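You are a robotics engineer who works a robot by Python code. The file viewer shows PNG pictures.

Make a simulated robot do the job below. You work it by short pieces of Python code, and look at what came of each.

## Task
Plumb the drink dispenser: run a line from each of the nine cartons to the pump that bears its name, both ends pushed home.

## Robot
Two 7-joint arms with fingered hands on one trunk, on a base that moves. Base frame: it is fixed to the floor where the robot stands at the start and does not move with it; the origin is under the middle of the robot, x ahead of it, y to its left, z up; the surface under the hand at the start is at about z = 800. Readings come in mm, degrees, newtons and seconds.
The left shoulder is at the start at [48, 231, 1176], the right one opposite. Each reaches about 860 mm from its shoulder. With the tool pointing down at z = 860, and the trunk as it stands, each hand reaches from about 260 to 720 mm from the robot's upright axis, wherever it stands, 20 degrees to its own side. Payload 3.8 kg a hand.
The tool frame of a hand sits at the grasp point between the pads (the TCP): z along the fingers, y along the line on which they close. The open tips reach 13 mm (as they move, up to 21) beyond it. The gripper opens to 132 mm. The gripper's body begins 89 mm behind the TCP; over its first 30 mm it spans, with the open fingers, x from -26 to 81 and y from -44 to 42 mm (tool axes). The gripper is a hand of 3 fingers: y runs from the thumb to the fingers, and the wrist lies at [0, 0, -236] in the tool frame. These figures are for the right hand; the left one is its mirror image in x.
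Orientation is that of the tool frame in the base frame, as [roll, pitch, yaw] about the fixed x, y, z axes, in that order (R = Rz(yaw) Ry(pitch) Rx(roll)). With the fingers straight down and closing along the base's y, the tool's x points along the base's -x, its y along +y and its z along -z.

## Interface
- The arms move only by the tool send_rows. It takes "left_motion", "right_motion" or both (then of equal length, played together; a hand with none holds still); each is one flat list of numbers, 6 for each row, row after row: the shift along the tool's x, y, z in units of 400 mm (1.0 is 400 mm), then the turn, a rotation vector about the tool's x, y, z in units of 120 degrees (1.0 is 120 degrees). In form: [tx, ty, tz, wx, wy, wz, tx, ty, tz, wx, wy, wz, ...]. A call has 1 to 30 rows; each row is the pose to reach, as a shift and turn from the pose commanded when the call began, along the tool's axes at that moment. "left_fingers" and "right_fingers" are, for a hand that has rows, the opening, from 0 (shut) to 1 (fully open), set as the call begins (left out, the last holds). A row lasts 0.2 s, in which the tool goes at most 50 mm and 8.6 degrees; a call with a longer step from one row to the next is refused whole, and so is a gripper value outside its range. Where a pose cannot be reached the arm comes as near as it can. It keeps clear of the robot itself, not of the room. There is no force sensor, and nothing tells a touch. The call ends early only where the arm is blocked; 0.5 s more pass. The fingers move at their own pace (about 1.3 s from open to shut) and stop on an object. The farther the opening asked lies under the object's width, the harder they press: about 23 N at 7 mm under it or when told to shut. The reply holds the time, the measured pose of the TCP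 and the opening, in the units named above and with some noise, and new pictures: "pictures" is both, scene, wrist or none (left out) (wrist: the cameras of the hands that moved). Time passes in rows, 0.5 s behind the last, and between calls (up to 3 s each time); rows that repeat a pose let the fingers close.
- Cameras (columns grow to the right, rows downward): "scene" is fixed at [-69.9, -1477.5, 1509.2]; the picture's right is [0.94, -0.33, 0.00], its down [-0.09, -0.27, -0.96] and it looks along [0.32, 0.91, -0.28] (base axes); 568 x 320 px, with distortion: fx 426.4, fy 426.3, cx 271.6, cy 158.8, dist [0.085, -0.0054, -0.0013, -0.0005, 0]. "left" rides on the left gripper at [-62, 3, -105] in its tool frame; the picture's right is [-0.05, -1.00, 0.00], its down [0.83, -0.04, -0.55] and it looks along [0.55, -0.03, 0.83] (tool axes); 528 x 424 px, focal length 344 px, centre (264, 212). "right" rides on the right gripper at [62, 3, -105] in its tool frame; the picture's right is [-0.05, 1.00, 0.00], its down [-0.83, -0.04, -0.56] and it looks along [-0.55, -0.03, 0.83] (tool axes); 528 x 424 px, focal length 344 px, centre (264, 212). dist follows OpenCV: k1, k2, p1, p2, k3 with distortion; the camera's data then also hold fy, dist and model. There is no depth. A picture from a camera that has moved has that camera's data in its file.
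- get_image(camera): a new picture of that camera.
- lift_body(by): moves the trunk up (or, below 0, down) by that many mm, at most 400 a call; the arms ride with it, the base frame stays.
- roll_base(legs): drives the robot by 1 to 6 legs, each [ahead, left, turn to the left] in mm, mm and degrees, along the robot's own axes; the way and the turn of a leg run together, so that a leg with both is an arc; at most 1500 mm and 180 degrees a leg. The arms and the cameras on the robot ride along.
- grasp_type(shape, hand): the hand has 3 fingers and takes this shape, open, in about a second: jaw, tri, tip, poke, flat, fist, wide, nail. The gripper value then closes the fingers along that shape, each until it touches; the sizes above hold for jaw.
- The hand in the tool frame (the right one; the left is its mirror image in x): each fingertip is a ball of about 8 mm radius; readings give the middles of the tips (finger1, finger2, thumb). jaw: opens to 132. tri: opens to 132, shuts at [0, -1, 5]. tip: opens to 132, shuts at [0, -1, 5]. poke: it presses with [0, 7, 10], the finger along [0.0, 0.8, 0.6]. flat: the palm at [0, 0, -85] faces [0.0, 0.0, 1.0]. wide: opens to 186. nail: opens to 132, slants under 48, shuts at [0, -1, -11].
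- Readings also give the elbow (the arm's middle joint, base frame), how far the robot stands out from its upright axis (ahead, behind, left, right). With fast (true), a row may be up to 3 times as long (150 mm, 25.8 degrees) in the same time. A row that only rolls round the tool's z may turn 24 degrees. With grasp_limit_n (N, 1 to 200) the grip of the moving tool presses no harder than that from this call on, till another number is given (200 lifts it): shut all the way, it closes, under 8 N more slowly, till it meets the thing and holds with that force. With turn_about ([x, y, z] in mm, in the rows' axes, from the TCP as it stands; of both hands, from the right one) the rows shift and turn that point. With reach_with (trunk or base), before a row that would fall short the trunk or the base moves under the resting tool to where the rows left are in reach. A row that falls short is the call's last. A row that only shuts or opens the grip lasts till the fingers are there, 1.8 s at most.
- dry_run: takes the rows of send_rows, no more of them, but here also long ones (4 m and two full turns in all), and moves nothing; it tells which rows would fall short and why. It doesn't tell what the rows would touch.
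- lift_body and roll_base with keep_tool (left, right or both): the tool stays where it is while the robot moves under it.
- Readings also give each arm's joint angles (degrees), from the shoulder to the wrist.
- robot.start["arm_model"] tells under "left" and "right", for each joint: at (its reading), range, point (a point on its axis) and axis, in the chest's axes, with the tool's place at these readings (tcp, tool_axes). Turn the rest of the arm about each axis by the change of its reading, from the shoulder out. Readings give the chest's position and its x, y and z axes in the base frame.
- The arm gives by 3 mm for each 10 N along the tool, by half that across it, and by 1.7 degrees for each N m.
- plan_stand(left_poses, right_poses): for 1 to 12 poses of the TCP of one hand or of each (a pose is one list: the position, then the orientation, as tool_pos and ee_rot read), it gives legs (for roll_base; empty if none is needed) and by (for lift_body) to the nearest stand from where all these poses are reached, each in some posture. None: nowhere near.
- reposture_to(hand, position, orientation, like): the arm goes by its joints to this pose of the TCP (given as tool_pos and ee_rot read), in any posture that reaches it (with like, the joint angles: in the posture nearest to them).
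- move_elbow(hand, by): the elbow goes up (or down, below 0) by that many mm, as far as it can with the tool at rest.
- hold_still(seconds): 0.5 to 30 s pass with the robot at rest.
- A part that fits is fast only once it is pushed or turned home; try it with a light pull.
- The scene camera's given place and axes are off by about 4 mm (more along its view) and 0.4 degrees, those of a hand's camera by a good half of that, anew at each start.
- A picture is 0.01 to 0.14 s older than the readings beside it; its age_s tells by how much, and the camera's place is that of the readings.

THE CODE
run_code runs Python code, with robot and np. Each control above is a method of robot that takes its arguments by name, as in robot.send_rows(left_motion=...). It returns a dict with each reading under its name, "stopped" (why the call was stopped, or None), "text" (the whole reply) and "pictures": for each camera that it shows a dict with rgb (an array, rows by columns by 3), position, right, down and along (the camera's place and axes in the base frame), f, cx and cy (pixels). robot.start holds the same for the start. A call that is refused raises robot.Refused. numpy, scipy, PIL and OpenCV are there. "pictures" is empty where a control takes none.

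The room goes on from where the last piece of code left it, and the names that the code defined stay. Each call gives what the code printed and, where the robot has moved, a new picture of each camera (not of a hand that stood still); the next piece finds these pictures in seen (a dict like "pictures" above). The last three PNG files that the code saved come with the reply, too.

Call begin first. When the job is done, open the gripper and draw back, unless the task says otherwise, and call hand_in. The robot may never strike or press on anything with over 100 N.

Request:
begin()

```text
The code runs in /workdir/runs/start0.
t: 0.0
left_tool_pos: [300.1, 219.3, 1313.2]
left_ee_rot: [-179.9, 0.0, -180.0]
left_width: 131.9
left_shape: jaw
left_fingertips: [[-12.5, 74.3, 5.1], [12.2, 74.1, 5.6], [-0.5, -74.8, 4.2]]
left_joint angles: [168.8, 78.8, -98.7, 98.4, -37.4, 115.2, -29.3]
left_elbow: [156.8, 436.7, 1403.4]
right_tool_pos: [370.4, -33.8, 987.3]
right_ee_rot: [-179.9, 0.0, -179.9]
right_width: 132.0
right_shape: jaw
right_fingertips: [[11.5, 74.4, 4.6], [-11.7, 73.5, 4.6], [-0.3, -75.0, 4.0]]
right_joint angles: [93.2, 38.2, -51.1, 116.3, 91.7, -109.4, 6.2]
right_elbow: [369.9, -313.0, 1121.9]
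trunk travel left (down, up): [-442.0, 40.0]
robot x, y, heading: [-0.2, -0.1, -0.3]
stands out: [438.0, 280.0, 509.0, 381.0]
chest position: [14.1, 0.1, 1147.2]
chest axes: [[0.9567, 0.0, -0.291], [0.0, 1.0, 0.0], [0.291, 0.0, 0.9567]]
at 0 s; pictures: scene, right, left
```

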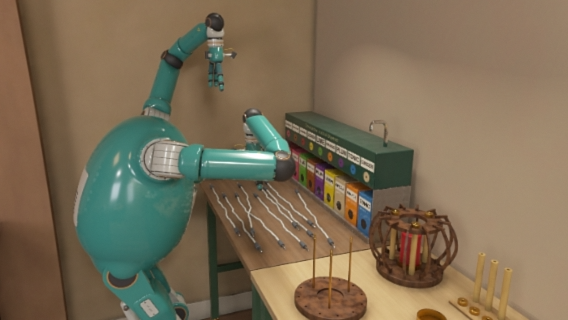

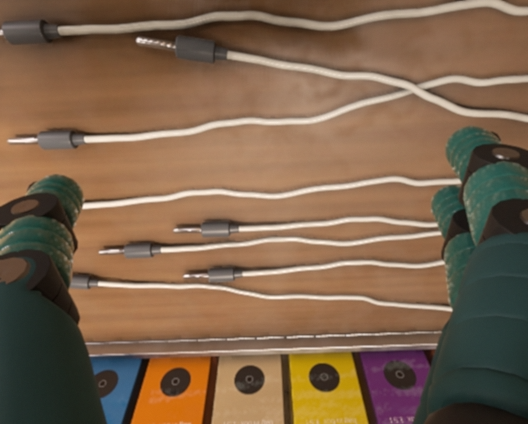

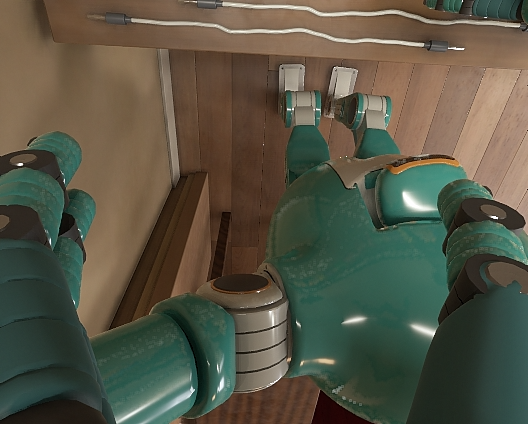

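```python
import json, cv2, os
from PIL import Image
s=robot.start
for k,v in s.items():
    if k=='pictures':
        for c,p in v.items():
            print(c,{a:(b if a!='rgb' else b.shape) for a,b in p.items()})
    elif k!='text': print(k,v)
im=s['pictures']['scene']['rgb']
Image.fromarray(im[90:290,190:450]).resize((1300,1000),Image.LANCZOS).save('a.png')
print(os.getcwd(), os.listdir('.'))
```

```text
stopped None
t 0.0
left_tool_pos [300.1, 219.3, 1313.2]
left_ee_rot [-179.9, 0.0, -180.0]
left_width 131.9
left_shape jaw
left_fingertips [[-12.5, 74.3, 5.1], [12.2, 74.1, 5.6], [-0.5, -74.8, 4.2]]
left_joint angles [168.8, 78.8, -98.7, 98.4, -37.4, 115.2, -29.3]
left_elbow [156.8, 436.7, 1403.4]
right_tool_pos [370.4, -33.8, 987.3]
right_ee_rot [-179.9, 0.0, -179.9]
right_width 132.0
right_shape jaw
right_fingertips [[11.5, 74.4, 4.6], [-11.7, 73.5, 4.6], [-0.3, -75.0, 4.0]]
right_joint angles [93.2, 38.2, -51.1, 116.3, 91.7, -109.4, 6.2]
right_elbow [369.9, -313.0, 1121.9]
trunk travel left (down, up) [-442.0, 40.0]
robot x, y, heading [-0.2, -0.1, -0.3]
stands out [438.0, 280.0, 509.0, 381.0]
chest position [14.1, 0.1, 1147.2]
chest axes [[0.9567, 0.0, -0.291], [0.0, 1.0, 0.0], [0.291, 0.0, 0.9567]]
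scene {'position': array([  -69.9, -1477.5,  1509.2]), 'right': array([ 0.9436, -0.3311,  0.    ]), 'down': array([-0.0936, -0.2669, -0.9592]), 'along': array([ 0.3175,  0.9051, -0.2828]), 'f': 426.4, 'cx': 271.6, 'cy': 158.8, 'fy': 426.3, 'dist': array([ 0.085 , -0.0054, -0.0013, -0.0005,  0.    ]), 'model': 'radial', 'age_s': 0.12, 'rgb': (320, 568, 3)}
right {'position': array([ 306.8,  -31.3, 1094.7]), 'right': array([ 5.110e-02,  9.987e-01, -5.000e-04]), 'down': array([ 0.831 , -0.0423,  0.5546]), 'along': array([ 0.5539, -0.0287, -0.8322]), 'f': 343.9, 'cx': 264.0, 'cy': 212.0, 'age_s': 0.137, 'rgb': (424, 528, 3)}
left {'position': array([ 363.9,  222.8, 1416.5]), 'right': array([ 0.0533, -0.9986,  0.0012]), 'down': array([-0.83  , -0.0437,  0.5561]), 'along': array([-0.5553, -0.0306, -0.8311]), 'f': 343.9, 'cx': 264.0, 'cy': 212.0, 'age_s': 0.128, 'rgb': (424, 528, 3)}
arm_model {'left': {'at': [168.78, 78.75, -98.68, 98.42, -37.38, 115.16, -29.31], 'range': [[-66.0, 170.0], [-23.0, 147.0], [-147.0, 147.0], [2.0, 144.0], [-164.0, 164.0], [-115.0, 115.0], [-172.0, 172.0]], 'point': [[20.0, 173.9, 0.0], [24.0, 231.0, 38.6], [32.9, 298.9, 106.9], [63.2, 436.8, 285.4], [95.9, 379.3, 360.0], [156.7, 219.8, 468.7], [172.7, 219.7, 416.1]], 'axis': [[0.0, -0.9553, -0.2955], [-0.9809, -0.0575, 0.186], [-0.0927, -0.702, -0.7061], [0.9438, 0.164, -0.287], [-0.3003, 0.7883, -0.537], [0.8338, 0.4904, 0.2536], [-0.2916, 0.0012, 0.9565]], 'slides': [False, False, False, False, False, False, False], 'tcp': [225.6, 219.5, 242.6], 'tool_axes': [[-0.9565, -0.001, -0.2916], [-0.0006, 1.0, -0.0014], [0.2916, -0.0012, -0.9565]]}, 'right': {'at': [93.18, 38.18, -51.12, 116.26, 91.67, -109.43, 6.18], 'range': [[-66.0, 170.0], [-23.0, 147.0], [-147.0, 147.0], [2.0, 144.0], [-164.0, 164.0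], [-115.0, 115.0], [-172.0, 172.0]], 'point': [[20.0, -173.9, 0.0], [40.4, -236.6, 20.6], [130.5, -268.2, 35.6], [348.1, -315.8, 82.4], [357.6, -223.6, 119.3], [318.3, -33.9, 177.8], [334.3, -33.9, 125.1]], 'axis': [[0.0, -0.9553, 0.2955], [0.0554, -0.2951, -0.9539], [0.9322, -0.327, 0.1553], [-0.2677, -0.3339, 0.9038], [-0.194, 0.9375, 0.2889], [0.9512, 0.1077, 0.2893], [0.291, 0.0001, -0.9567]], 'slides': [False, False, False, False, False, False, False], 'tcp': [387.1, -33.9, -48.4], 'tool_axes': [[-0.9567, 0.0, -0.291], [0.0, 1.0, 0.0001], [0.291, 0.0001, -0.9567]]}}
/workdir/runs/start0 ['now.json', '.link', '.new', 'a.png', '.mark', '.shown', 'printed.txt', 'pics']
at 0 s; pictures: a.png
```

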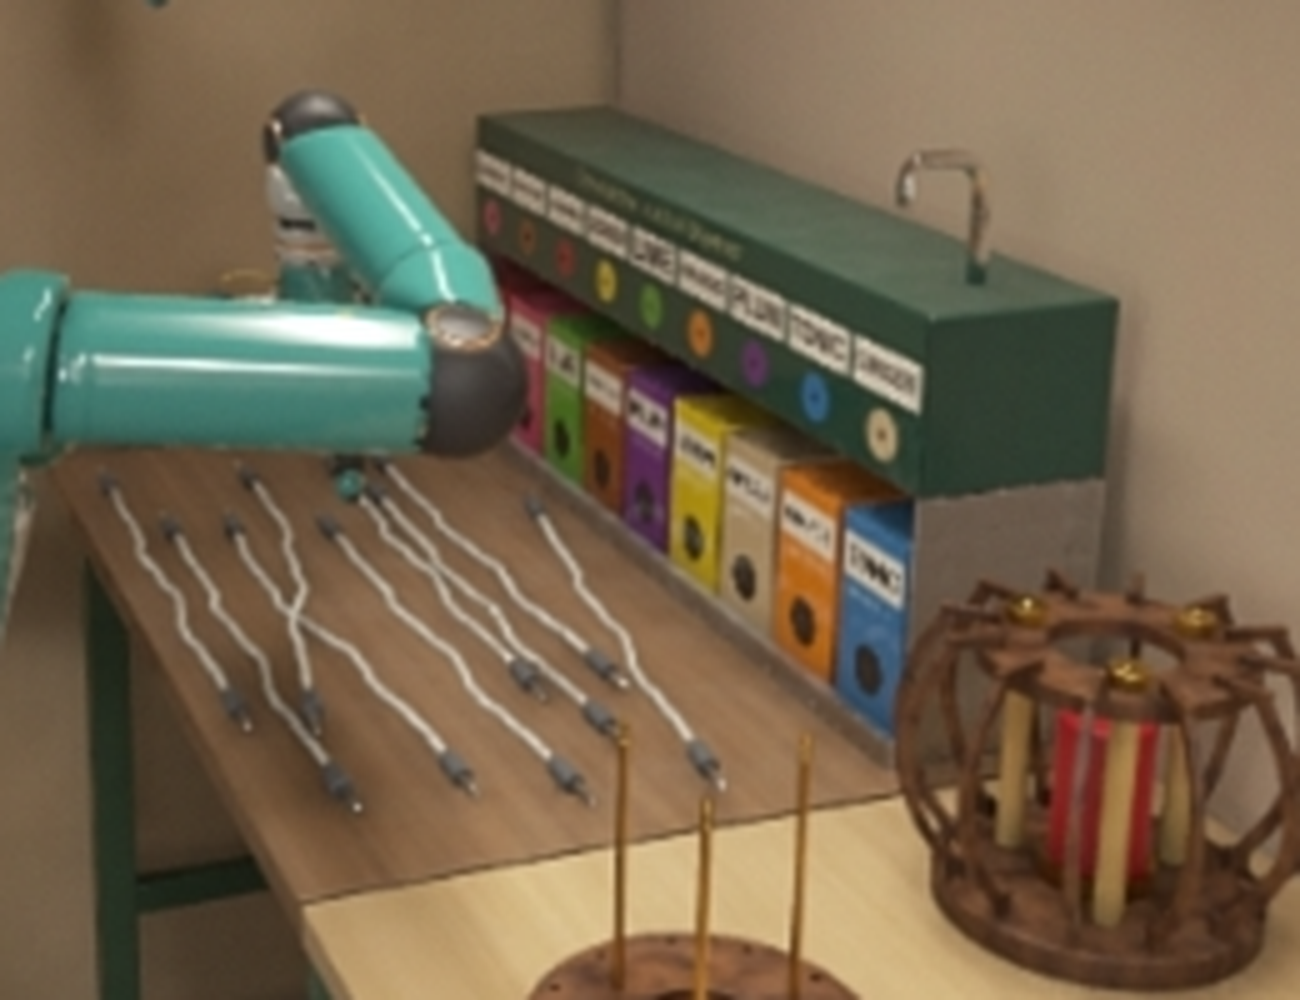

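```python
lib = r'''
import numpy as np, cv2, time
from PIL import Image, ImageDraw
from scipy.spatial.transform import Rotation as Rot
np.set_printoptions(precision=2, suppress=True, linewidth=160)
def Rm(e): return Rot.from_euler('xyz',e,degrees=True).as_matrix()
def eul(R): return Rot.from_matrix(R).as_euler('xyz',degrees=True)
def Rz(a): return Rot.from_euler('z',a,degrees=True).as_matrix()
def Ry(a): return Rot.from_euler('y',a,degrees=True).as_matrix()
def Rx(a): return Rot.from_euler('x',a,degrees=True).as_matrix()
RD=np.array([[-1.,0,0],[0,1,0],[0,0,-1]])
def ori(hand,yaw,tilt,roll=0):
    # camera behind, fingers tilted 'tilt' deg from straight down toward heading 'yaw'
    R0=RD if hand=='right' else Rz(180)@RD
    return Rz(yaw)@Rx(roll)@Ry(-tilt)@R0
def upd(r):
    for k,v in r.items():
        if k not in('pictures','text'): ST[k]=v
    return r
def pose(h): return np.array(ST[h+'_tool_pos'],float), Rm(ST[h+'_ee_rot'])
def rows_for(p0,R0,way,step=40,astep=7.5):
    out=[];pc,Rc=p0,R0
    for (p,R) in way:
        p=np.array(p,float)
        rv=Rot.from_matrix(Rc.T@R).as_rotvec()
        n=int(max(1,np.ceil(np.linalg.norm(p-pc)/step),np.ceil(np.degrees(np.linalg.norm(rv))/astep)))
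        for i in range(1,n+1):
            out.append((pc+(p-pc)*i/n, Rc@Rot.from_rotvec(rv*i/n).as_matrix()))
        pc,Rc=p,R
    return out
def enc(p0,R0,poses):
    L=[]
    for p,R in poses:
        L+=list(R0.T@(p-p0)/400)+list(np.degrees(Rot.from_matrix(R0.T@R).as_rotvec())/120)
    return [float(x) for x in L]
def path(h,way,fingers=None,step=40,astep=7.5,pics=None,hold=0,base=None,quiet=False,**kw):
    p0,R0=base if base is not None else CMD.get(h) or pose(h)
    poses=rows_for(p0,R0,way,step,astep)
    poses+= [poses[-1]]*hold
    r=None
    while poses:
        k=0
        while k<min(30,len(poses)) and np.degrees(Rot.from_matrix(R0.T@poses[k][1]).magnitude())<115 and np.abs(R0.T@(poses[k][0]-p0)).max()<395: k+=1
        ch,poses=poses[:k],poses[k:]
        a={h+'_motion':enc(p0,R0,ch)}
        if fingers is not None: a[h+'_fingers']=float(fingers)
        if pics and not poses: a['pictures']=pics
        a.update(kw)
        r=upd(robot.send_rows(**a))
        p0,R0=ch[-1]
        CMD[h]=(p0,R0)
        pm,Rmm=pose(h)
        e=np.linalg.norm(pm-p0); ea=np.degrees(Rot.from_matrix(Rmm.T@R0).magnitude())
        if r['stopped'] or e>12 or ea>5:
            print('!! stopped',r['stopped'],'err',pm-p0,ea); print(r['text'])
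            CMD[h]=None
            raise RuntimeError('move fell short')
    if not quiet: print(h,'at',pm,'err',pm-p0,'ang %.2f'%ea,'w',ST[h+'_width'],'t',ST['t'])
    return r
def go(h,p,R=None,**kw):
    if R is None: R=(CMD.get(h) or pose(h))[1]
    return path(h,[(p,R)],**kw)
def dry(h,way):
    p0,R0=CMD.get(h) or pose(h)
    r=robot.dry_run(**{h+'_motion':enc(p0,R0,[(np.array(p,float),R) for p,R in way])})
    return r['text']
def snap(c):
    r=robot.get_image(camera=c); upd(r)
    return r['pictures'][c]
def ray(P,u,v):
    if 'dist' in P and P['dist'] is not None:
        K=np.array([[P['f'],0,P['cx']],[0,P.get('fy',P['f']),P['cy']],[0,0,1]])
        x,y=cv2.undistortPoints(np.array([[[u,v]]],float),K,np.array(P['dist']))[0,0]
    else: x,y=(u-P['cx'])/P['f'],(v-P['cy'])/P['f']
    d=P['along']+x*P['right']+y*P['down']
    return np.array(P['position'],float),d/np.linalg.norm(d)
def hit(P,u,v,ax,val):
    o,d=ray(P,u,v); return o+d*(val-o[ax])/d[ax]
def proj(P,X):
    d=np.array(X,float)-P['position']
    z=d@P['along'];x=d@P['right']/z;y=d@P['down']/z
    if 'dist' in P:
        k1,k2,p1,p2,k3=P['dist'];r2=x*x+y*y;s=1+k1*r2+k2*r2*r2
        x,y=x*s+2*p1*x*y+p2*(r2+2*x*x),y*s+p1*(r2+2*y*y)+2*p2*x*y
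    return np.stack([P['cx']+P['f']*x,P['cy']+P['f']*y],-1)
def tri(obs):
    A=np.zeros((3,3));b=np.zeros(3)
    for P,u,v in obs:
        o,d=ray(P,u,v);M=np.eye(3)-np.outer(d,d);A+=M;b+=M@o
    X=np.linalg.solve(A,b)
    return X,[np.round(proj(P,X)-[u,v],1) for P,u,v in obs]
def show(P,name,box=None,s=2,flip=False,grid=0,marks=()):
    im=P['rgb']; H,W=im.shape[:2]
    x0,y0,x1,y1=[int(v) for v in (box or (0,0,W,H))]
    I=Image.fromarray(im).crop((x0,y0,x1,y1)).resize((int((x1-x0)*s),int((y1-y0)*s)),Image.BICUBIC)
    D=ImageDraw.Draw(I)
    for m in marks:
        u,v=(m[0]+.5-x0)*s,(m[1]+.5-y0)*s
        D.line([u-5,v,u+5,v],fill=(255,0,0));D.line([u,v-5,u,v+5],fill=(255,0,0))
    if grid:
        for x in range((x0//grid+1)*grid,x1,grid):
            D.line([(x+.5-x0)*s,0,(x+.5-x0)*s,8],fill=(0,255,255));D.text(((x+.5-x0)*s+2,8),str(x),fill=(0,255,255))
        for y in range((y0//grid+1)*grid,y1,grid):
            D.line([0,(y+.5-y0)*s,8,(y+.5-y0)*s],fill=(0,255,255));D.text((10,(y+.5-y0)*s-5),str(y),fill=(0,255,255))
    if flip: I=I.rotate(180)
    if name: I.save(name)
    return I
'''
open('lib.py','w').write(lib)
ST={};CMD={}
exec(lib)
upd(robot.start)
P0=robot.start['pictures']['right']; S0=robot.start['pictures']['scene']
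print(hit(P0,250,350,2,800))
print(dry('right',[([370,-34,1100],ori('right',0,25))]))
r=go('right',[400,-34,1090],ori('right',0,25),pics='both')
V1=r['pictures']['right']
show(V1,'a.png',flip=True)
print(r['text'])
```

```text
[734.75 -73.03 800.  ]
every row is in reach
right fingertips at the last pose, as now bent (base frame): [[361.0, 40.0, 1090.0], [383.0, 40.0, 1101.0], [371.0, -109.0, 1096.0]]
right at [ 400.7  -34.7 1090.6] err [ 0.7 -0.7  0.6] ang 0.34 w 132.0 t 1.3
t: 1.3
left_tool_pos: [300.1, 219.2, 1313.2]
left_ee_rot: [-179.9, 0.0, 179.9]
left_width: 131.9
left_shape: jaw
left_fingertips: [[-12.5, 74.3, 5.1], [12.2, 74.1, 5.6], [-0.5, -74.8, 4.2]]
left_joint angles: [169.2, 78.7, -98.5, 98.1, -37.3, 115.5, -29.1]
left_elbow: [157.4, 434.2, 1398.8]
right_tool_pos: [400.7, -34.7, 1090.6]
right_ee_rot: [179.7, 24.9, 179.7]
right_width: 132.0
right_shape: jaw
right_fingertips: [[11.5, 74.4, 4.6], [-11.7, 73.5, 4.6], [-0.3, -75.0, 4.0]]
right_joint angles: [119.7, 49.0, -63.4, 124.1, 90.7, -99.5, 11.6]
right_elbow: [348.8, -325.8, 1270.0]
right joints allow a turn about the tool's z of: [160.0, -180.0]
trunk travel left (down, up): [-442.0, 40.0]
robot x, y, heading: [-0.2, -0.1, -0.3]
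stands out: [425.0, 280.0, 509.0, 392.0]
chest position: [14.9, -0.7, 1145.4]
chest axes: [[0.955, 0.0, -0.2967], [0.0, 1.0, 0.0], [0.2967, 0.0, 0.955]]
at 1 s; pictures: scene, right, a.png
```

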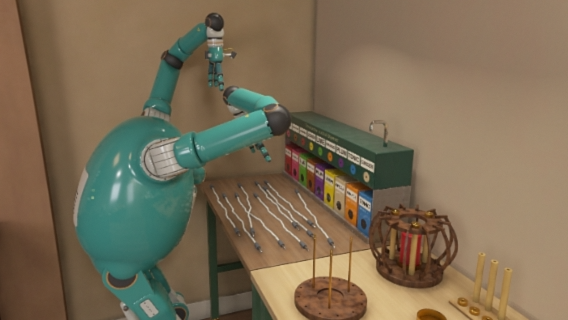

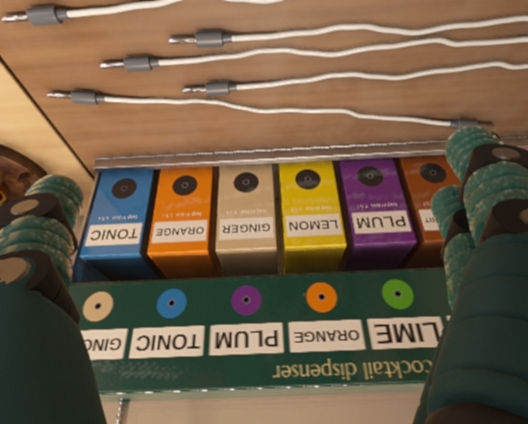

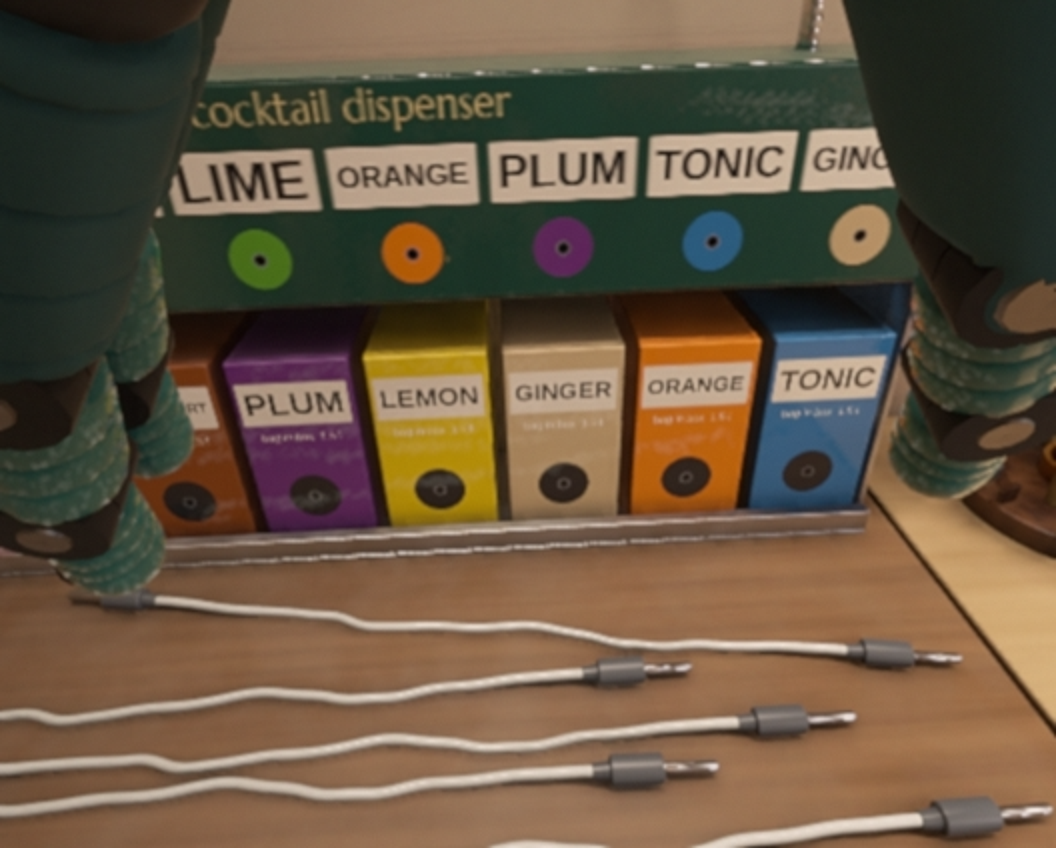

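```python
V={}
V['a']=V1
upd(robot.grasp_type(shape='wide',hand='right'))
r=go('right',[420,-220,1070],ori('right',0,25),pics='wrist'); V['b']=snap('right')
print(dry('right',[([420,0,1070],ori('right',0,25)),([420,100,1070],ori('right',0,25)),([420,200,1070],ori('right',10,25))]))
print(dry('left',[([350,300,1200],Rm([180,0,180]))]))
show(V['b'],'a.png',flip=True)
```

```text
right at [ 420.  -221.4 1069.9] err [ 0.  -1.4 -0.1] ang 0.41 w 185.6 t 3.7
right hand would fall short: row 3 (row 3: the arm would meet the other arm; short by 97.0 mm and 10.0 degrees; the last pose is in reach with the trunk moved by -150.0 mm; with reach_with the robot looks for a place from which the rows are in reach)
right fingertips at the last pose, as now bent (base frame): [[387.0, 297.0, 1077.0], [408.0, 301.0, 1087.0], [431.0, 99.0, 1085.0]]
every row is in reach
left fingertips at the last pose, as now bent (base frame): [[362.0, 374.0, 1194.0], [338.0, 374.0, 1194.0], [351.0, 225.0, 1195.0]]
at 4 s; pictures: scene, right, a.png
```

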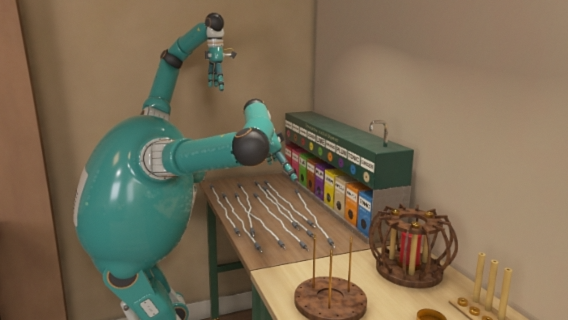

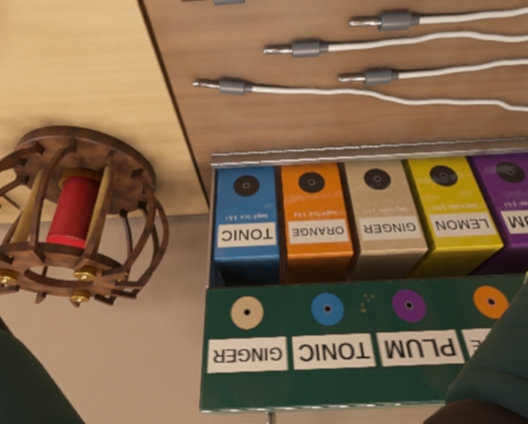

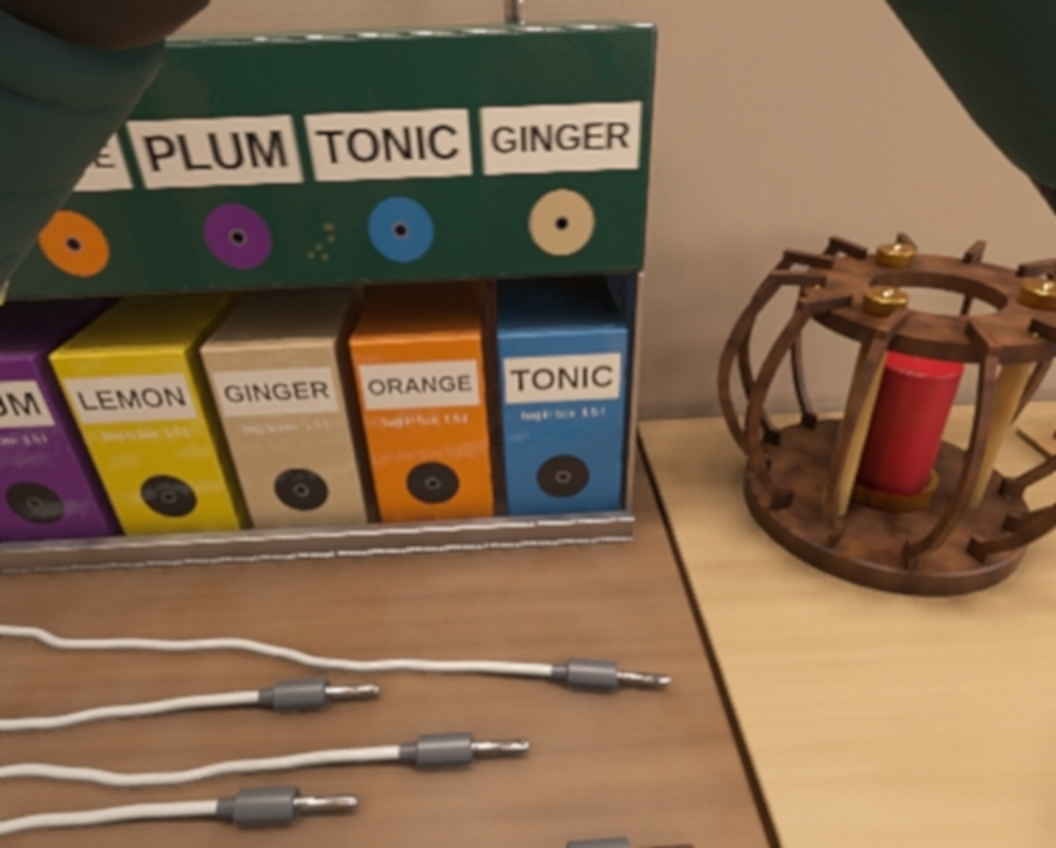

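```python
A,B=V['a'],V['b']
def f(u,v): return (527-(u/2-.25),423-(v/2-.25))
for n,a,b in [('pG',(860,236),(561,223)),('pT',(712,241),(400,230)),('pP',(563,247),(238,237)),('pO',(412,254),(73,244)),('cT',(807,470),(563,476)),('cO',(685,477),(433,483)),('cG',(563,483),(301,490)),('cL',(440,489),(168,497)),('tip',(962,659),(669,681)),('corner',(864,528),(632,538))]:
    print(n,tri([(A,*f(*a)),(B,*f(*b))]))
L0=robot.start['pictures']['left']
print('wall',hit(L0,168,60,2,0),hit(L0,178,170,2,0),'table',hit(L0,55,40,2,800),hit(L0,520,67,2,800))
print('wood',hit(L0,208,173,2,0),hit(L0,180,177,2,0))
show(L0,'a.png')
show(seen['scene'],'b.png',s=2.5)
```

```text
pG (array([ 711.4 , -253.95, 1032.55]), [array([-0.1,  0.7]), array([ 0. , -0.8])])
pT (array([ 712.31, -162.35, 1032.53]), [array([-0. ,  0.4]), array([-0. , -0.4])])
pP (array([ 712.91,  -70.88, 1032.32]), [array([-0. ,  0.3]), array([-0. , -0.3])])
pO (array([ 712.43,   20.93, 1032.18]), [array([0. , 0.4]), array([-0. , -0.5])])
cT (array([ 713.86, -255.21,  854.07]), [array([0. , 0.2]), array([-0.1, -0.2])])
cO (array([ 715.  , -163.08,  852.63]), [array([0. , 0.3]), array([-0. , -0.4])])
cG (array([713.24, -70.94, 853.83]), [array([0. , 0.2]), array([-0. , -0.2])])
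cL (array([711.74,  20.37, 854.88]), [array([0. , 0.1]), array([-0. , -0.1])])
tip (array([ 571.81, -302.43,  810.38]), [array([0.1, 0.3]), array([-0.1, -0.4])])
corner (array([ 702.13, -304.84,  803.84]), [array([0. , 0.1]), array([-0.1, -0.1])])
wall [ 96.53 574.52   0.  ] [-372.08  576.34    0.  ] table [268.05 555.02 800.  ] [ 267.97 -214.69  800.  ]
wood [-380.26  439.73    0.  ] [-407.92  570.17    0.  ]
at 4 s; pictures: a.png, b.png
```

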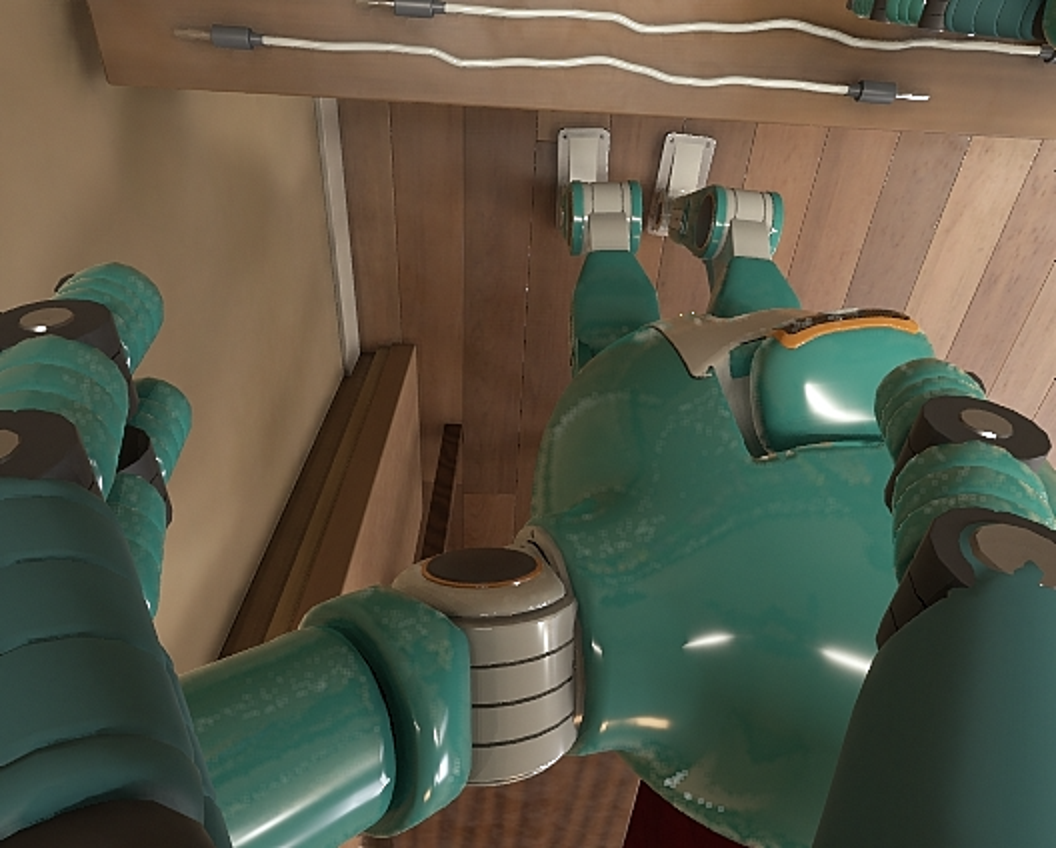

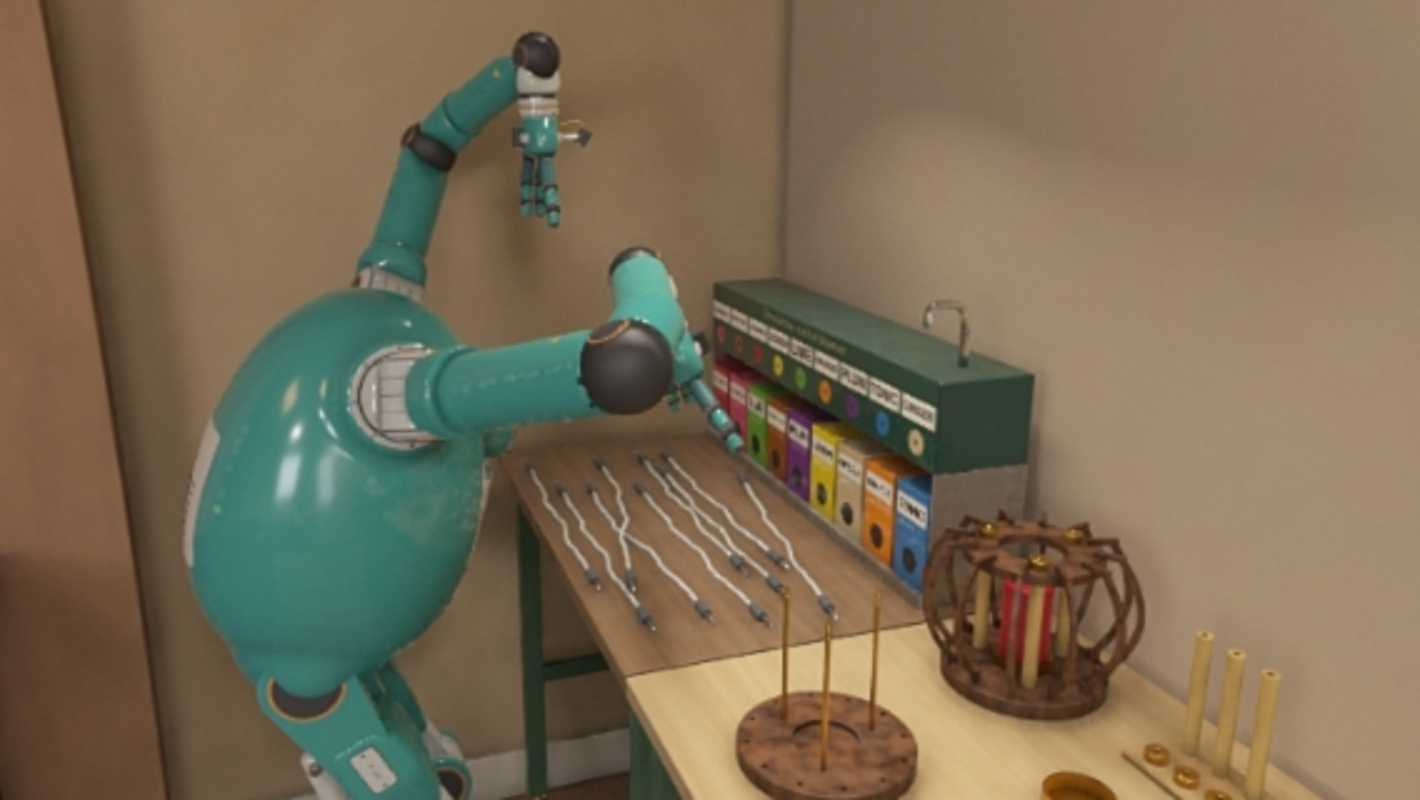

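```python
ims=[]
for sh in ['jaw','tri','tip','nail']:
    upd(robot.grasp_type(shape=sh,hand='right'))
    for w in [0.35,0.13,0]:
        go('right',CMD['right'][0],fingers=w,hold=2,quiet=True)
        print(sh,w,ST['right_width'],ST['right_fingertips'])
        if w==0.13: ims.append(snap('right')['rgb'][::-1,::-1])
Image.fromarray(np.vstack([np.hstack(ims[:2]),np.hstack(ims[2:])])).save('a.png')
```

```text
jaw 0.35 45.9 [[11.5, 30.9, 5.1], [-11.8, 30.3, 5.3], [0.0, -32.0, 4.0]]
jaw 0.13 18.1 [[12.7, 16.0, 4.1], [-11.5, 15.9, 4.9], [0.3, -17.3, 3.6]]
jaw 0 0.0 [[11.8, 0.8, 4.4], [-12.4, 1.2, 3.5], [-0.1, -2.3, 1.5]]
tri 0.35 45.3 [[11.9, 30.8, 5.1], [-12.0, 31.0, 4.9], [-0.1, -31.5, 4.2]]
tri 0.13 17.7 [[11.6, 17.6, 5.1], [-11.7, 17.0, 5.3], [0.5, -17.0, 3.9]]
tri 0 0.0 [[11.9, 1.5, 4.1], [-12.3, 0.7, 3.3], [-0.4, -2.7, 2.2]]
tip 0.35 44.9 [[11.7, 30.1, 5.2], [-11.9, 30.1, 4.8], [-0.2, -31.4, 3.7]]
tip 0.13 17.2 [[12.2, 16.7, 5.2], [-11.9, 16.2, 6.1], [-0.1, -17.0, 3.9]]
tip 0 0.0 [[11.9, 3.2, 3.6], [-11.4, 2.6, 4.5], [0.1, -0.2, 2.9]]
nail 0.35 47.4 [[11.8, 31.2, -11.1], [-11.3, 31.4, -11.0], [0.1, -31.8, -11.7]]
nail 0.13 16.3 [[12.0, 16.1, -10.9], [-12.4, 16.0, -10.8], [-0.1, -18.5, -12.6]]
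nail 0 0.0 [[12.2, 1.4, -12.6], [-12.1, 1.6, -12.9], [0.1, -3.1, -14.3]]
at 31 s; pictures: scene, right, a.png
```

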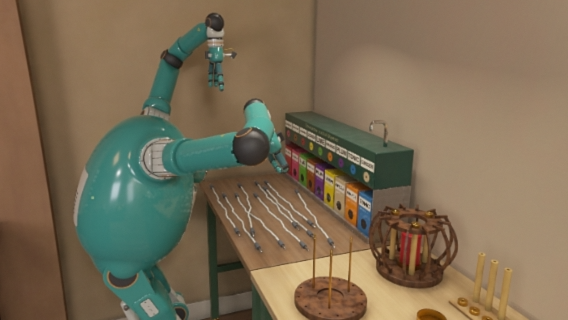

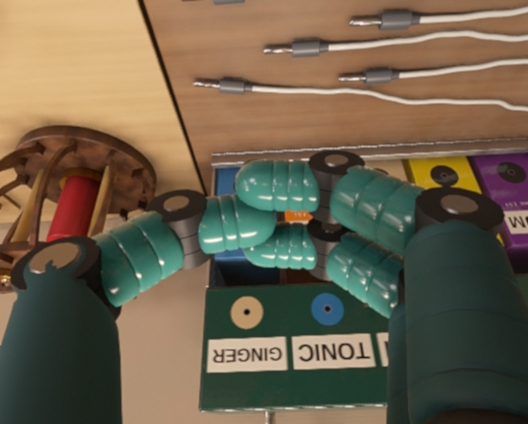

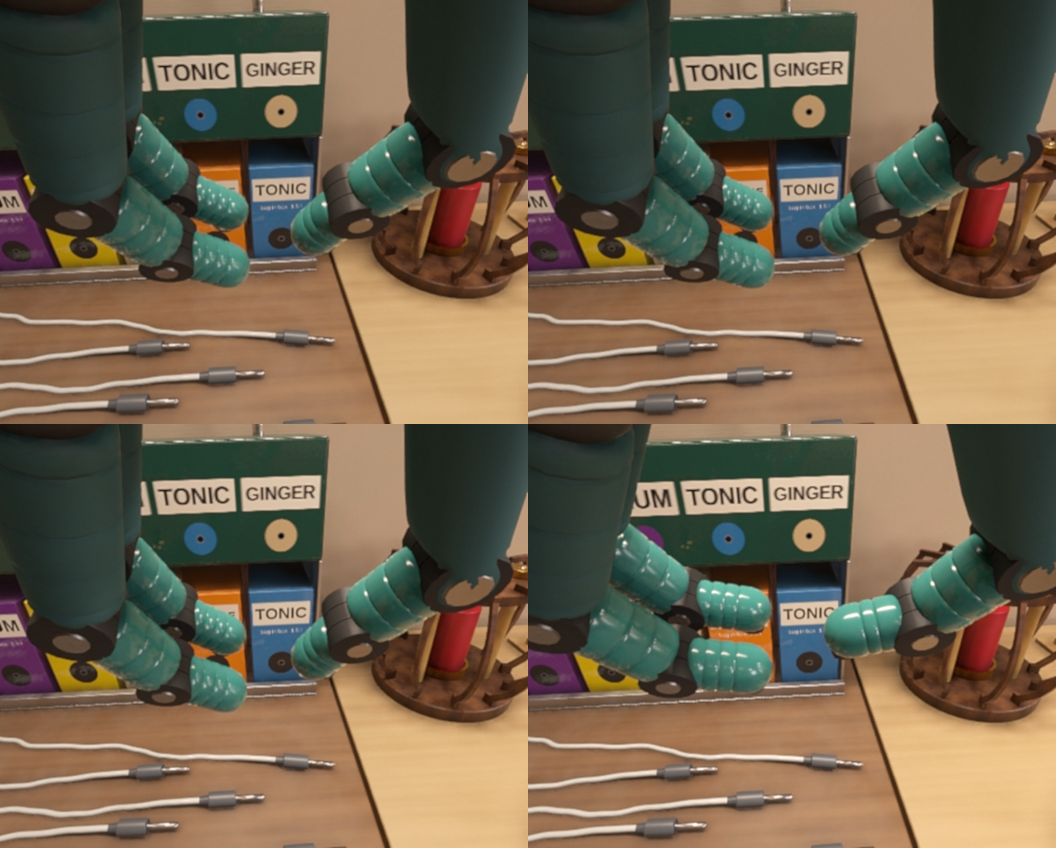

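```python
upd(robot.grasp_type(shape='wide',hand='right'))
from scipy.optimize import least_squares
AM=robot.start['arm_model']
def fk(h,q,chest=None):
    m=AM[h]; R=np.eye(3); t=np.zeros(3); pts=[]
    for i in range(7):
        p=np.array(m['point'][i]); a=np.array(m['axis'][i]); a=a/np.linalg.norm(a)
        pts.append(R@p+t)
        Ri=Rot.from_rotvec(a*np.radians(q[i]-m['at'][i])).as_matrix()
        t=R@(p-Ri@p)+t; R=R@Ri
    tcp=R@np.array(m['tcp'])+t; Rt=R@np.array(m['tool_axes']).T
    cp,C=chest if chest else (np.array(ST['chest position']),np.array(ST['chest axes']).T)
    return C@tcp+cp, C@Rt, np.array(pts)@C.T+cp
def ik(h,p,R,q0,ez=None,chest=None):
    lo,hi=np.array(AM[h]['range']).T
    def res(q):
        a,b,pts=fk(h,q,chest)
        r=list((a-p))+list(300*Rot.from_matrix(b@R.T).as_rotvec())+list(0.02*(q-q0))
        if ez is not None: r.append(0.1*(pts[3][2]-ez))
        return r
    s=least_squares(res,np.clip(q0,lo+1.1,hi-1.1),bounds=(lo+1,hi-1))
    a,b,pts=fk(h,s.x,chest)
    return s.x,np.linalg.norm(a-p),np.degrees(Rot.from_matrix(b@R.T).magnitude()),pts[3]
for h in ['left','right']:
    a,b,pts=fk(h,ST[h+'_joint angles']); print(a,pose(h)[0],eul(b),pts[3],ST[h+'_elbow'],ST[h+'_joint angles'])
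qn=np.array([119.7, 49.0, -63.4, 124.1, 90.7, -99.5, 11.6])
print(fk('left',qn)[0],eul(fk('left',qn)[1]),eul(ori('left',0,25)))
q0=np.array(ST['left_joint angles'])
for ez in [1100,1200,1300,1400]:
    q,e,ea,el=ik('left',np.array([470,200,1090.]),ori('left',0,25),qn,ez)
    print(q,e,ea,el)
    tr=[fk('left',q0+(q-q0)*s) for s in np.linspace(0,1,11)]
    print(np.array([t[0] for t in tr]).round().T, max(t[2][3][1] for t in tr))
```

```text
[ 300.62  220.34 1312.49] [ 300.1  219.3 1313.2] [-179.93    0.07 -179.97] [ 156.68  437.81 1401.82] [155.8, 436.6, 1401.9] [168.4, 78.8, -98.8, 98.6, -37.5, 114.9, -29.5]
[ 421.   -220.74 1069.93] [ 420.5 -221.  1070.4] [179.75  24.96 179.75] [ 222.84 -500.68 1242.78] [221.4, -501.4, 1242.2] [101.5, 86.0, -56.3, 135.2, 91.0, -89.0, -15.0]
[ 399.9    35.61 1097.64] [179.66 -25.67   0.19] [180. -25.  -0.]
[  83.77   61.94  -27.81  122.69   78.88 -114.    -21.09] 0.45597537498245216 0.08912340718685792 [ 305.32  445.67 1145.31]
[[ 301.  300.  289.  296.  338.  410.  493.  555.  572.  540.  470.]
 [ 220.  105.   10.  -50.  -72.  -61.  -27.   19.   72.  132.  200.]
 [1312. 1308. 1343. 1405. 1464. 1490. 1463. 1385. 1276. 1168. 1090.]] 445.6734029740436
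[  93.67   71.63  -43.04  123.17   85.1  -101.52  -19.12] 0.005095183756114184 0.0007987442344416535 [ 282.21  466.31 1200.42]
[[ 301.  297.  288.  298.  340.  411.  491.  552.  571.  540.  470.]
 [ 220.  115.   27.  -30.  -51.  -43.  -13.   30.   81.  137.  200.]
 [1312. 1308. 1341. 1398. 1453. 1477. 1453. 1379. 1274. 1168. 1090.]] 466.30932911625047
[126.15  80.99 -85.02 124.08  93.31 -79.7  -18.8 ] 0.006430328466612201 0.001275055340762279 [ 237.4   467.92 1299.22]
[[ 301.  293.  285.  295.  335.  401.  477.  538.  562.  538.  470.]
 [ 220.  130.   52.   -3.  -30.  -29.   -6.   34.   85.  141.  200.]
 [1312. 1306. 1333. 1380. 1427. 1449. 1430. 1367. 1272. 1170. 1090.]] 467.9205294001287
[ 164.37   73.08 -133.74  123.27  103.49  -56.06  -22.54] 0.014515101373200624 0.0029976206925596107 [ 191.12  420.49 1397.79]
[[ 301.  286.  274.  282.  317.  378.  452.  515.  547.  532.  470.]
 [ 220.  139.   66.    7.  -29.  -41.  -27.   11.   68.  135.  200.]
 [1312. 1303. 1320. 1354. 1389. 1407. 1392. 1339. 1258. 1166. 1090.]] 437.813687763739
at 34 s; pictures: scene, right
```

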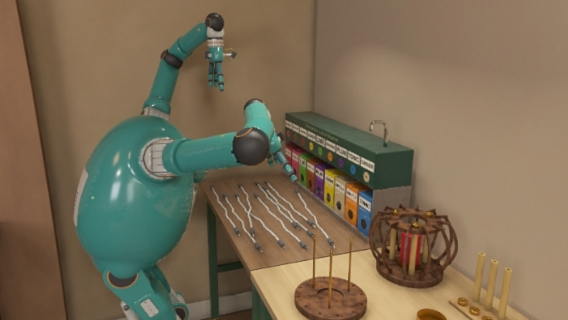

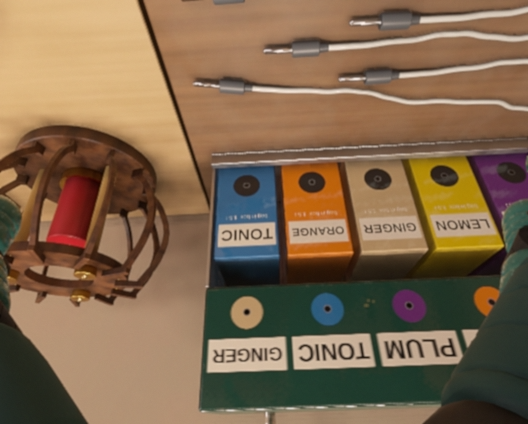

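```python
try:
    r=upd(robot.reposture_to(hand='left',position=[480,180,1100],orientation=[float(x) for x in eul(ori('left',0,25))],like=[126.15,80.99,-85.02,124.08,93.31,-79.7,-18.8]))
    print(r['text'])
    CMD['left']=None
    upd(robot.grasp_type(shape='wide',hand='left'))
    V['c']=snap('left'); show(V['c'],'a.png',flip=True)
except robot.Refused as e: print(e)
```

```text
t: 39.6
left_tool_pos: [479.6, 179.1, 1100.1]
left_ee_rot: [180.0, -25.1, 0.0]
left_width: 131.9
left_shape: jaw
left_fingertips: [[-12.5, 74.3, 5.1], [12.2, 74.1, 5.6], [-0.5, -74.8, 4.2]]
left_joint angles: [123.6, 76.6, -80.4, 120.8, 93.0, -82.6, -17.8]
left_elbow: [255.7, 449.3, 1297.4]
right_tool_pos: [421.4, -221.1, 1069.4]
right_ee_rot: [179.7, 24.9, 179.9]
right_width: 185.9
right_shape: wide
right_fingertips: [[11.9, 101.9, -12.9], [-11.9, 102.0, -12.5], [-0.2, -102.9, -15.7]]
right_joint angles: [103.1, 86.5, -58.6, 135.3, 91.1, -87.9, -15.1]
right_elbow: [222.1, -500.0, 1245.3]
trunk travel left (down, up): [-442.0, 40.0]
robot x, y, heading: [-0.2, -0.1, -0.3]
stands out: [503.0, 280.0, 521.0, 565.0]
chest position: [13.0, 0.7, 1147.8]
chest axes: [[0.9586, 0.0, -0.2847], [0.0, 1.0, 0.0], [0.2847, 0.0, 0.9586]]
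at 41 s; pictures: scene, left, a.png
```

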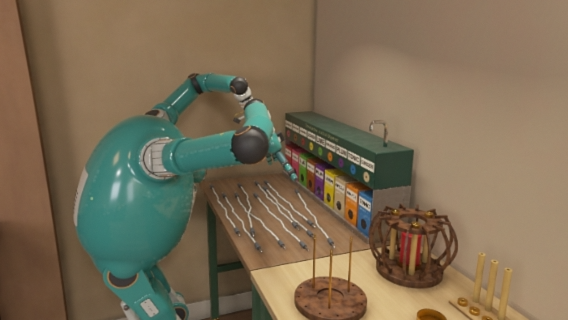

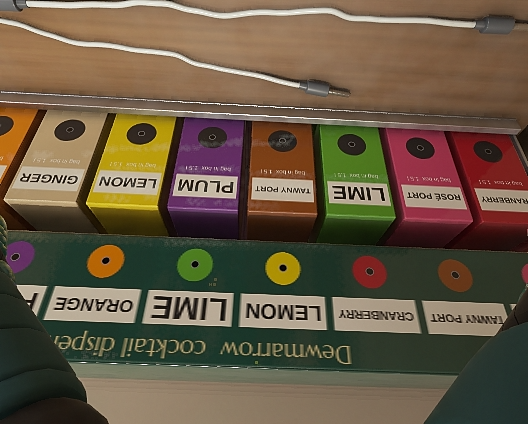

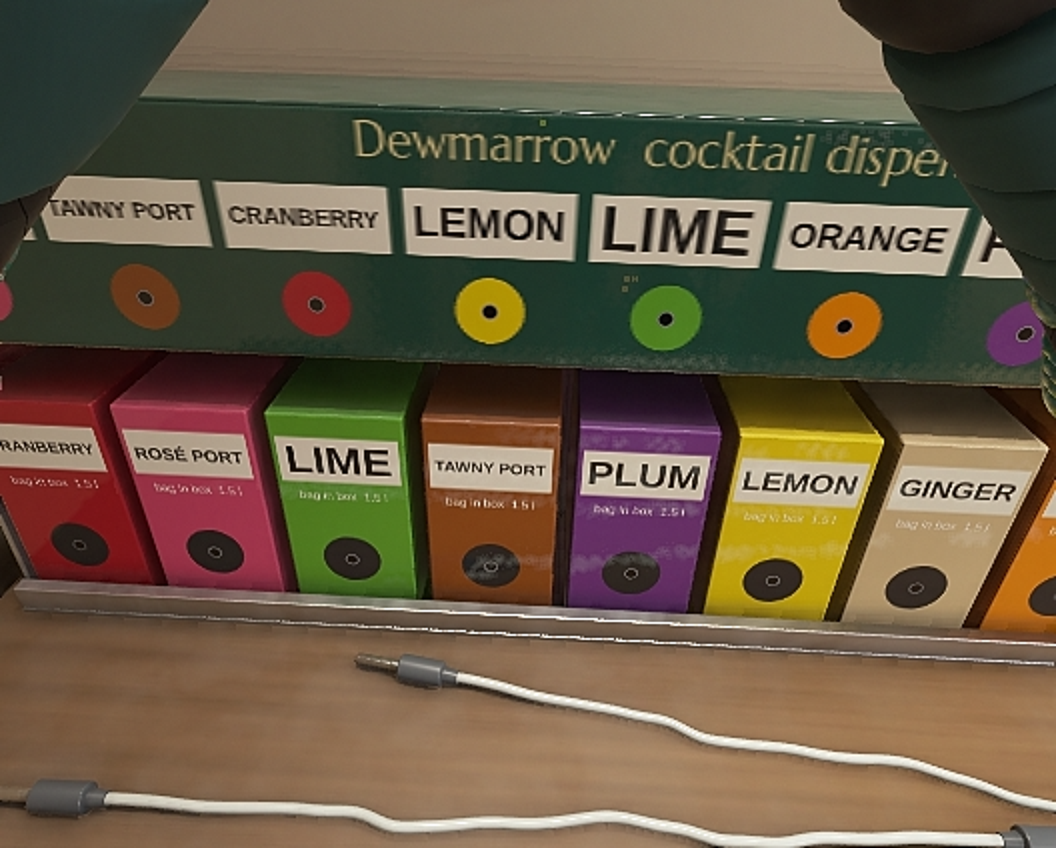

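```python
r=go('left',[520,280,1100],ori('left',12,25)); V['d']=snap('left'); print(ST['left_elbow'],ST['left_joint angles'],ST['stands out'])
r=go('left',[440,230,1090],ori('left',0,-12)); V['e']=snap('left'); print(ST['left_elbow'],ST['left_joint angles'],ST['stands out'])
r=go('right',[440,-130,1090],ori('right',0,-12)); V['f']=snap('right'); print(ST['right_elbow'],ST['right_joint angles'])
show(V['d'],'a.png',flip=True);show(V['e'],'b.png',flip=True);show(V['f'],'c.png',flip=True)
```

```text
left at [ 521.2  282.3 1101.4] err [1.2 2.3 1.4] ang 0.45 w 184.6 t 41.8
[227.9, 482.9, 1277.9] [119.3, 84.2, -81.1, 111.7, 90.6, -84.6, -23.5] [559.0, 280.0, 555.0, 565.0]
left at [ 438.7  230.4 1090.2] err [-1.3  0.4  0.2] ang 0.39 w 184.6 t 43.5
[279.5, 438.2, 1279.4] [120.5, 72.7, -82.2, 96.4, 121.1, -103.6, -37.9] [546.0, 280.0, 513.0, 565.0]
right at [ 439.9 -130.2 1089. ] err [-0.1 -0.2 -1. ] ang 0.14 w 185.9 t 45.0
[334.1, -379.1, 1250.1] [114.4, 57.2, -68.4, 92.8, 117.8, -106.7, -23.7]
at 45 s; pictures: scene, right, left, a.png, b.png, c.png
```

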